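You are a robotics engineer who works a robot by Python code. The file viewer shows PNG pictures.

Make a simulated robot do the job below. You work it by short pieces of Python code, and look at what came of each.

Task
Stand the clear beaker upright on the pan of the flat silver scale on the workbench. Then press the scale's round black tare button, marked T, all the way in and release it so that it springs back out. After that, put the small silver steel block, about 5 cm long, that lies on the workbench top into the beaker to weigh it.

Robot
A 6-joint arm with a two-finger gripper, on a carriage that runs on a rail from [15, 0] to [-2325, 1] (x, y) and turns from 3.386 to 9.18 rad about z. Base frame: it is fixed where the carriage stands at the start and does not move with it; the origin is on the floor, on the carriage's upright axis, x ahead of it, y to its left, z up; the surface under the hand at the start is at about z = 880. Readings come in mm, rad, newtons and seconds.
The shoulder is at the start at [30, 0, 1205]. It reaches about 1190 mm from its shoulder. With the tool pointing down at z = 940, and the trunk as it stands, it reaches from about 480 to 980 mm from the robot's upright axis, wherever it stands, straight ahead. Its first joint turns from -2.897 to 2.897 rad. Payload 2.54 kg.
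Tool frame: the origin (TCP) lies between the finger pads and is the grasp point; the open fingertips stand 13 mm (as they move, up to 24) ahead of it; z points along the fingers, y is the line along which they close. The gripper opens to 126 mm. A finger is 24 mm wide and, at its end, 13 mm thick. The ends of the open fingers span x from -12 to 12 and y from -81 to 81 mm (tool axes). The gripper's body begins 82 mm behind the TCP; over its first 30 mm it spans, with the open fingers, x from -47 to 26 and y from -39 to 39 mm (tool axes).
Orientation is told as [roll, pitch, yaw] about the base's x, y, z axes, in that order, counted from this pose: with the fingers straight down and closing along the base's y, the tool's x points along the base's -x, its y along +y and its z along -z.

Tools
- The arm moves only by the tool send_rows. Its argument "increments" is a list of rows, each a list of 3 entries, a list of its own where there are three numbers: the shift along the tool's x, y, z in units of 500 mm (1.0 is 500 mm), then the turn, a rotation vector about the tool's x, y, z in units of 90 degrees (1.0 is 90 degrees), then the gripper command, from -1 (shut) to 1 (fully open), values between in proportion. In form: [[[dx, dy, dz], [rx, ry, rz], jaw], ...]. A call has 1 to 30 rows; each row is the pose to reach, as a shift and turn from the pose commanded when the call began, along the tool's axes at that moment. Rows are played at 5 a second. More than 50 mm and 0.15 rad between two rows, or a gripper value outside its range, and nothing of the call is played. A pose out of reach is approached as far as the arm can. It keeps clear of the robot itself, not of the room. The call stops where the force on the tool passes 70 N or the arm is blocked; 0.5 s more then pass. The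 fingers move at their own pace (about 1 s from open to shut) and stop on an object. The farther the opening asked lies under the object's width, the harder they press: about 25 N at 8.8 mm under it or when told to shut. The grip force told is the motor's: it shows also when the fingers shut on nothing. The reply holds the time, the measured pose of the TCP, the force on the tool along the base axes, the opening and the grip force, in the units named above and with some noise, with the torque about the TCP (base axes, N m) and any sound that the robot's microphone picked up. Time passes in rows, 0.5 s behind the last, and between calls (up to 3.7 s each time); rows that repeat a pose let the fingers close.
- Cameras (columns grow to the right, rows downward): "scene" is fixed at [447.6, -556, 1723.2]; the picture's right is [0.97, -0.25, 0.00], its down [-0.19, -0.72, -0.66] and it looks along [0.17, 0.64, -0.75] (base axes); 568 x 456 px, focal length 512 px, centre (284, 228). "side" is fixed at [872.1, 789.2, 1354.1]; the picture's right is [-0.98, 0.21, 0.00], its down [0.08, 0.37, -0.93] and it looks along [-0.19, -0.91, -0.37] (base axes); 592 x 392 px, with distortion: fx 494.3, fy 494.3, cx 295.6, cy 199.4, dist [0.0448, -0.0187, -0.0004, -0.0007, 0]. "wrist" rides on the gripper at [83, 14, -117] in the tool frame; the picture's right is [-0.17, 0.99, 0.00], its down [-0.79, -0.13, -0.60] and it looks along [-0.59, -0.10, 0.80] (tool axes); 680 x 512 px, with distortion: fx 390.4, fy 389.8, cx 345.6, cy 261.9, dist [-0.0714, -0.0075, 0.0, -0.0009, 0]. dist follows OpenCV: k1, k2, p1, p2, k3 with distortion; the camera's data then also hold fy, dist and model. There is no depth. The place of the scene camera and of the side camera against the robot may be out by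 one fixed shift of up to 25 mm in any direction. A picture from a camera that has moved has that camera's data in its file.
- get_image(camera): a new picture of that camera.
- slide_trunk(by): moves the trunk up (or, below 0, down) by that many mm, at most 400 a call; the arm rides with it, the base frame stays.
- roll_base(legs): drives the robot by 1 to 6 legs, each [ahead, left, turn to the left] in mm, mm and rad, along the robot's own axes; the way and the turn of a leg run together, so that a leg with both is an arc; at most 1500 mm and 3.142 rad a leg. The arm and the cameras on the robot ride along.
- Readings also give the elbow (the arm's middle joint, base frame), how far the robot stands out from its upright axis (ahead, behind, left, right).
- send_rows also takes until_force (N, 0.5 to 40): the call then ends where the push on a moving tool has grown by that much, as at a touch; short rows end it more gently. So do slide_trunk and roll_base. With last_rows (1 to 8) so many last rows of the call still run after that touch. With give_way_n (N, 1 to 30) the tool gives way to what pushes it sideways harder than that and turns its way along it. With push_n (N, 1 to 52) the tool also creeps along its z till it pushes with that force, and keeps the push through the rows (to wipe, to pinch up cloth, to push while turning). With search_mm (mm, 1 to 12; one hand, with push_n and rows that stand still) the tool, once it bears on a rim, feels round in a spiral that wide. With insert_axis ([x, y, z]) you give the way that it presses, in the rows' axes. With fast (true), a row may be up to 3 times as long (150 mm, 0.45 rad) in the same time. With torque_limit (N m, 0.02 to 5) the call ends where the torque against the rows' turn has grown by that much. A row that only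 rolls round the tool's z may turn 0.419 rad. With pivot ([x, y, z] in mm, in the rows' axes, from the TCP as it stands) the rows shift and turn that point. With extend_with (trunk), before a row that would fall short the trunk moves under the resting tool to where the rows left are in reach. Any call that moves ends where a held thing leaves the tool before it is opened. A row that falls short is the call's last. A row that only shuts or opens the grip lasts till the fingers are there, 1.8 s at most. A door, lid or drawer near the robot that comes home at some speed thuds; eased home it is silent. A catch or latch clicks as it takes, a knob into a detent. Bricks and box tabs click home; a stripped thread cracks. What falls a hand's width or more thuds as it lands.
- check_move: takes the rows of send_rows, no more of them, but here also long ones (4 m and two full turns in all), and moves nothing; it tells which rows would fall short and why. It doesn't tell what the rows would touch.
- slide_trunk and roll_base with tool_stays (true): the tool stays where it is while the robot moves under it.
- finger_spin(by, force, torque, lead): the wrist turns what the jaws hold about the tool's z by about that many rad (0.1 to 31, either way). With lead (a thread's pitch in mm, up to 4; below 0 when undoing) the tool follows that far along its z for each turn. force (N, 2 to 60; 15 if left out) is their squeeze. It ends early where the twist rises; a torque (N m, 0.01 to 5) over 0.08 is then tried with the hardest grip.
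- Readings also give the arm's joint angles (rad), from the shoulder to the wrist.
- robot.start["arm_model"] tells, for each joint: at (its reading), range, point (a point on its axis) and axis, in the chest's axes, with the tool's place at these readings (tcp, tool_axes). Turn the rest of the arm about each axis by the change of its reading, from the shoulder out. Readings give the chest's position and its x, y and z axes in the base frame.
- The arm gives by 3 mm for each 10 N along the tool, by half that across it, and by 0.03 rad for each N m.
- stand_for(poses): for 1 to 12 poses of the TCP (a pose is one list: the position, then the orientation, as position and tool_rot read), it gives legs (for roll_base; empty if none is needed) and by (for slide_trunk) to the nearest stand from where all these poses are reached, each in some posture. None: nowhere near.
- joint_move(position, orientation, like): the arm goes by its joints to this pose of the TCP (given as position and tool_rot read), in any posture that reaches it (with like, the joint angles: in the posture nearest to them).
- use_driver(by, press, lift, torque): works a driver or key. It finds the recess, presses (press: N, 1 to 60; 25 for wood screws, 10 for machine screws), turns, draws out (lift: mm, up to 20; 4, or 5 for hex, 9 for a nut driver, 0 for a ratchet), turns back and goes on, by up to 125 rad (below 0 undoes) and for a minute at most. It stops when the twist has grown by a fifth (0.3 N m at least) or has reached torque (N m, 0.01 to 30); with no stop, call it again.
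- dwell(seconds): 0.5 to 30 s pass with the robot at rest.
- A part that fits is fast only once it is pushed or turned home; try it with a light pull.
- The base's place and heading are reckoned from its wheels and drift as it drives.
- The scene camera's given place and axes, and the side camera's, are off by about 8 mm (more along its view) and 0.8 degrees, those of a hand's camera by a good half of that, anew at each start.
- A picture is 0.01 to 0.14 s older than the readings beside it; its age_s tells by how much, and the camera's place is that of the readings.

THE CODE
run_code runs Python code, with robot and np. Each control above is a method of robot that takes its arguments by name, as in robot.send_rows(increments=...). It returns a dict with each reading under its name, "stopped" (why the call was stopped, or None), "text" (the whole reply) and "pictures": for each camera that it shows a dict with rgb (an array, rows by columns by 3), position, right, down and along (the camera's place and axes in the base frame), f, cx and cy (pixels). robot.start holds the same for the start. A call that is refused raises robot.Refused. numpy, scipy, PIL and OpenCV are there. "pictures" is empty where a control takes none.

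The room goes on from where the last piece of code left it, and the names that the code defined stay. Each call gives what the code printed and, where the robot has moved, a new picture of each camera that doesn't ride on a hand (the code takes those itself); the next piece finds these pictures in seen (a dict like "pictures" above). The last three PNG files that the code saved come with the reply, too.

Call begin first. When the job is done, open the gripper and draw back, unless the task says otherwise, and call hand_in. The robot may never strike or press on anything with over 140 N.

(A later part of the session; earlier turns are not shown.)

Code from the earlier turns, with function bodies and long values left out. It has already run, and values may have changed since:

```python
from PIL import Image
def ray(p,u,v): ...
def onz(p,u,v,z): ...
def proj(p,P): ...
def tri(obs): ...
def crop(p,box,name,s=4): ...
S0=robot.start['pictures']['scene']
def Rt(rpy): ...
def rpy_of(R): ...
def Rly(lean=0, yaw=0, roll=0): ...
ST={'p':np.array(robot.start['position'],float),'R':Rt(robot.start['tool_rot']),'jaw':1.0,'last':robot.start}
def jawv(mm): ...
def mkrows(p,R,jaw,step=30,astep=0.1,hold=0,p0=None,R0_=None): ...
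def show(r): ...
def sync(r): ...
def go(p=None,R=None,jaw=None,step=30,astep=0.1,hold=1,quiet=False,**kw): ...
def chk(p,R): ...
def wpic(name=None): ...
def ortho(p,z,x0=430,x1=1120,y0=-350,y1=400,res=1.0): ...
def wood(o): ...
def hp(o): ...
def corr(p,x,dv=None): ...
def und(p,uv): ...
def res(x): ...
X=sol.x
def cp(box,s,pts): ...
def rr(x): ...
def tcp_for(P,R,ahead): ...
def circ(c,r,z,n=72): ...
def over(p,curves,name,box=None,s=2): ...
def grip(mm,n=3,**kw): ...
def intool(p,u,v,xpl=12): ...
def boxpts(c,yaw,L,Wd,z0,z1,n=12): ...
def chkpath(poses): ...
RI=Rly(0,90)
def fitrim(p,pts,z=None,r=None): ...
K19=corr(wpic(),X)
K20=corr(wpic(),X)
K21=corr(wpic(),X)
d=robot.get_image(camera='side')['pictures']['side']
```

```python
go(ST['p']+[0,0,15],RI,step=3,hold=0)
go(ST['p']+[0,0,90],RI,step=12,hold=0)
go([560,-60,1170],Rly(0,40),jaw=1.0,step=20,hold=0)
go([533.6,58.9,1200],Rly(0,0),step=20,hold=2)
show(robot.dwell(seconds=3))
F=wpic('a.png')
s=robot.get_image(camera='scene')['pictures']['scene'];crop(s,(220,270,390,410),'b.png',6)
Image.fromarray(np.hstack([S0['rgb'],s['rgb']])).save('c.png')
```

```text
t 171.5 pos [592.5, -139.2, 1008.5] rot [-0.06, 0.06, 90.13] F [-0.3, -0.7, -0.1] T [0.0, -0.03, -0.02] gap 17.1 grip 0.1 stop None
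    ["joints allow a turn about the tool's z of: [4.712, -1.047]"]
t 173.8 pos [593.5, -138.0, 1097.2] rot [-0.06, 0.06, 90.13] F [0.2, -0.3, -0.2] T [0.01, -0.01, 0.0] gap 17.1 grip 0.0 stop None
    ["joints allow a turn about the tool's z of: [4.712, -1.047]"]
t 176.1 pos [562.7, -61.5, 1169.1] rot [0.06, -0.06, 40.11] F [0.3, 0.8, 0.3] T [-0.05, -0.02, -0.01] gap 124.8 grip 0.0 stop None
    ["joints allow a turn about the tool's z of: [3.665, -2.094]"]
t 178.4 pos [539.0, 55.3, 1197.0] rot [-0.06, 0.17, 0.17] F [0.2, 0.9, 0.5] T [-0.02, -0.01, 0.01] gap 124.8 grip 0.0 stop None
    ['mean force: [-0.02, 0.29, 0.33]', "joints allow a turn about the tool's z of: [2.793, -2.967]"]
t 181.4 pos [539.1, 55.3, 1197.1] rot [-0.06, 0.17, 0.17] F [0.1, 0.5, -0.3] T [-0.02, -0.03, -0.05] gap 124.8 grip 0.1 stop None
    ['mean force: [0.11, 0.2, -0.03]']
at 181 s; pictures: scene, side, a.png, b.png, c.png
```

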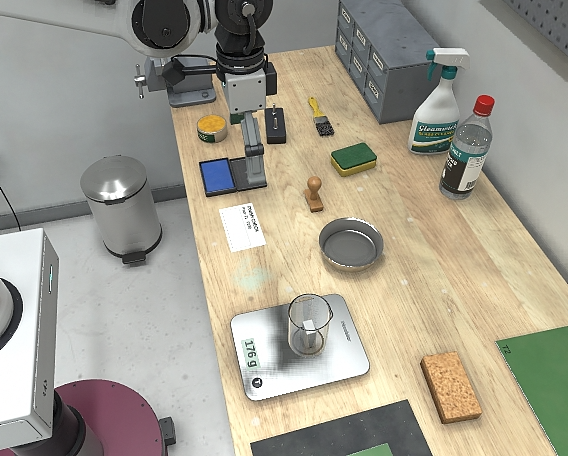

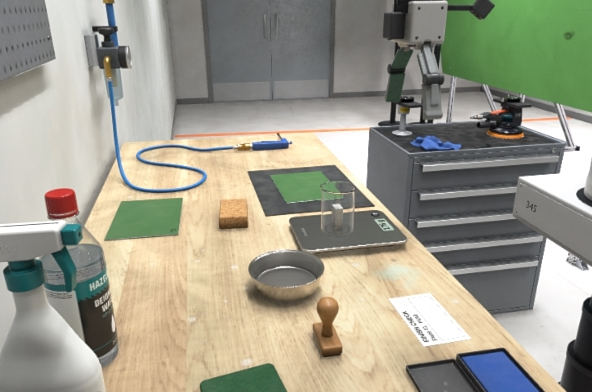

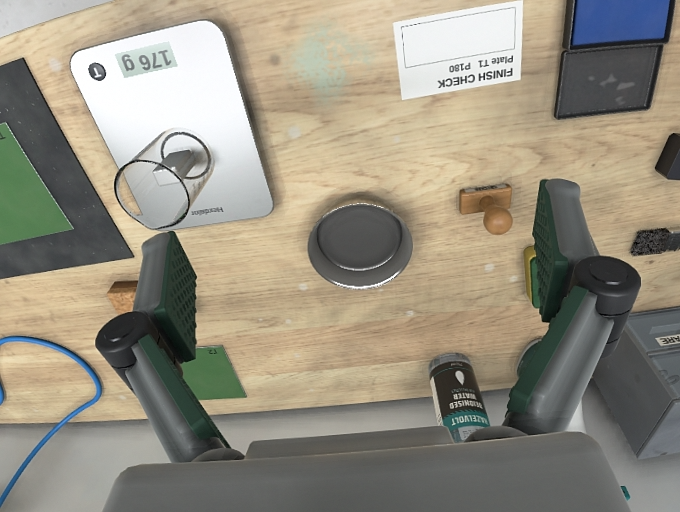

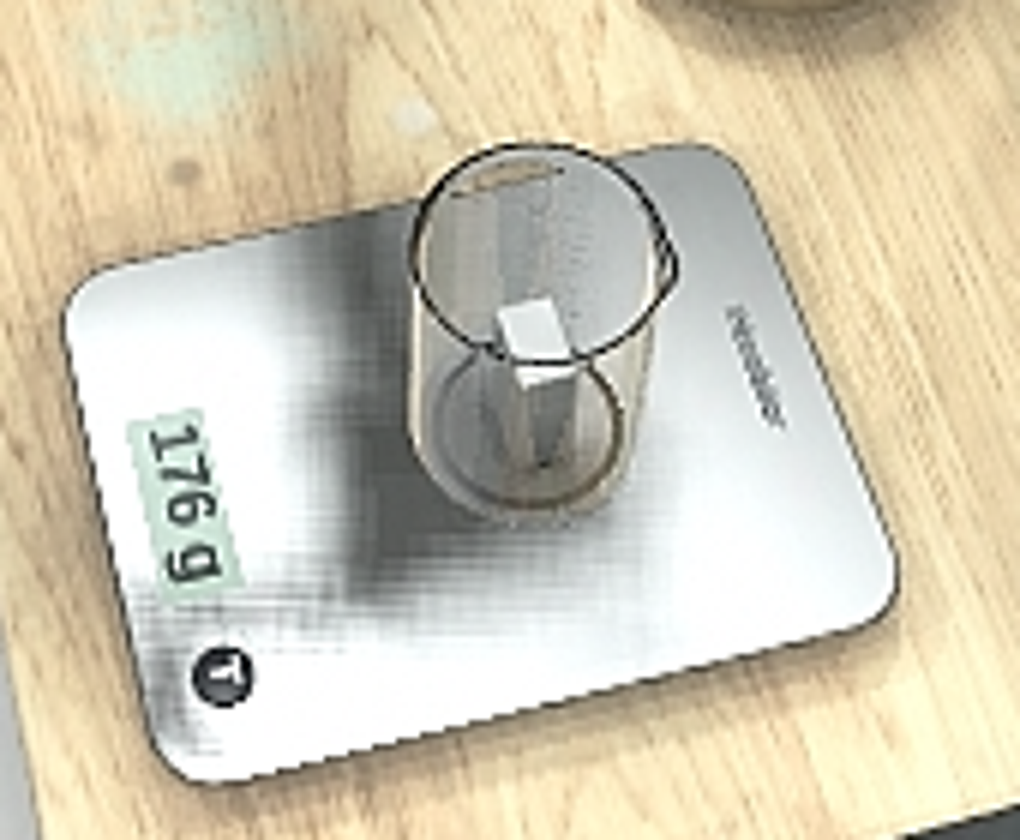

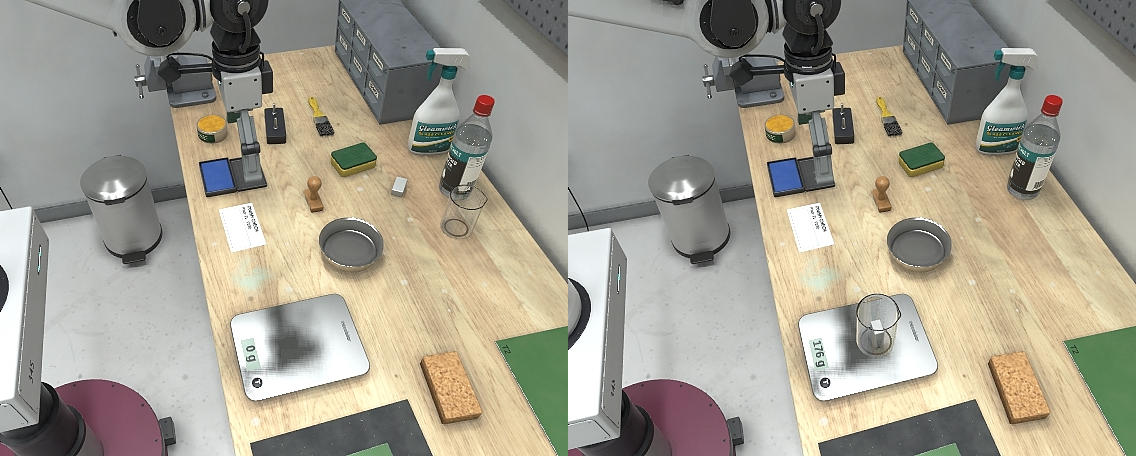

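Request:
hand_in()

```text
Handed in.
```

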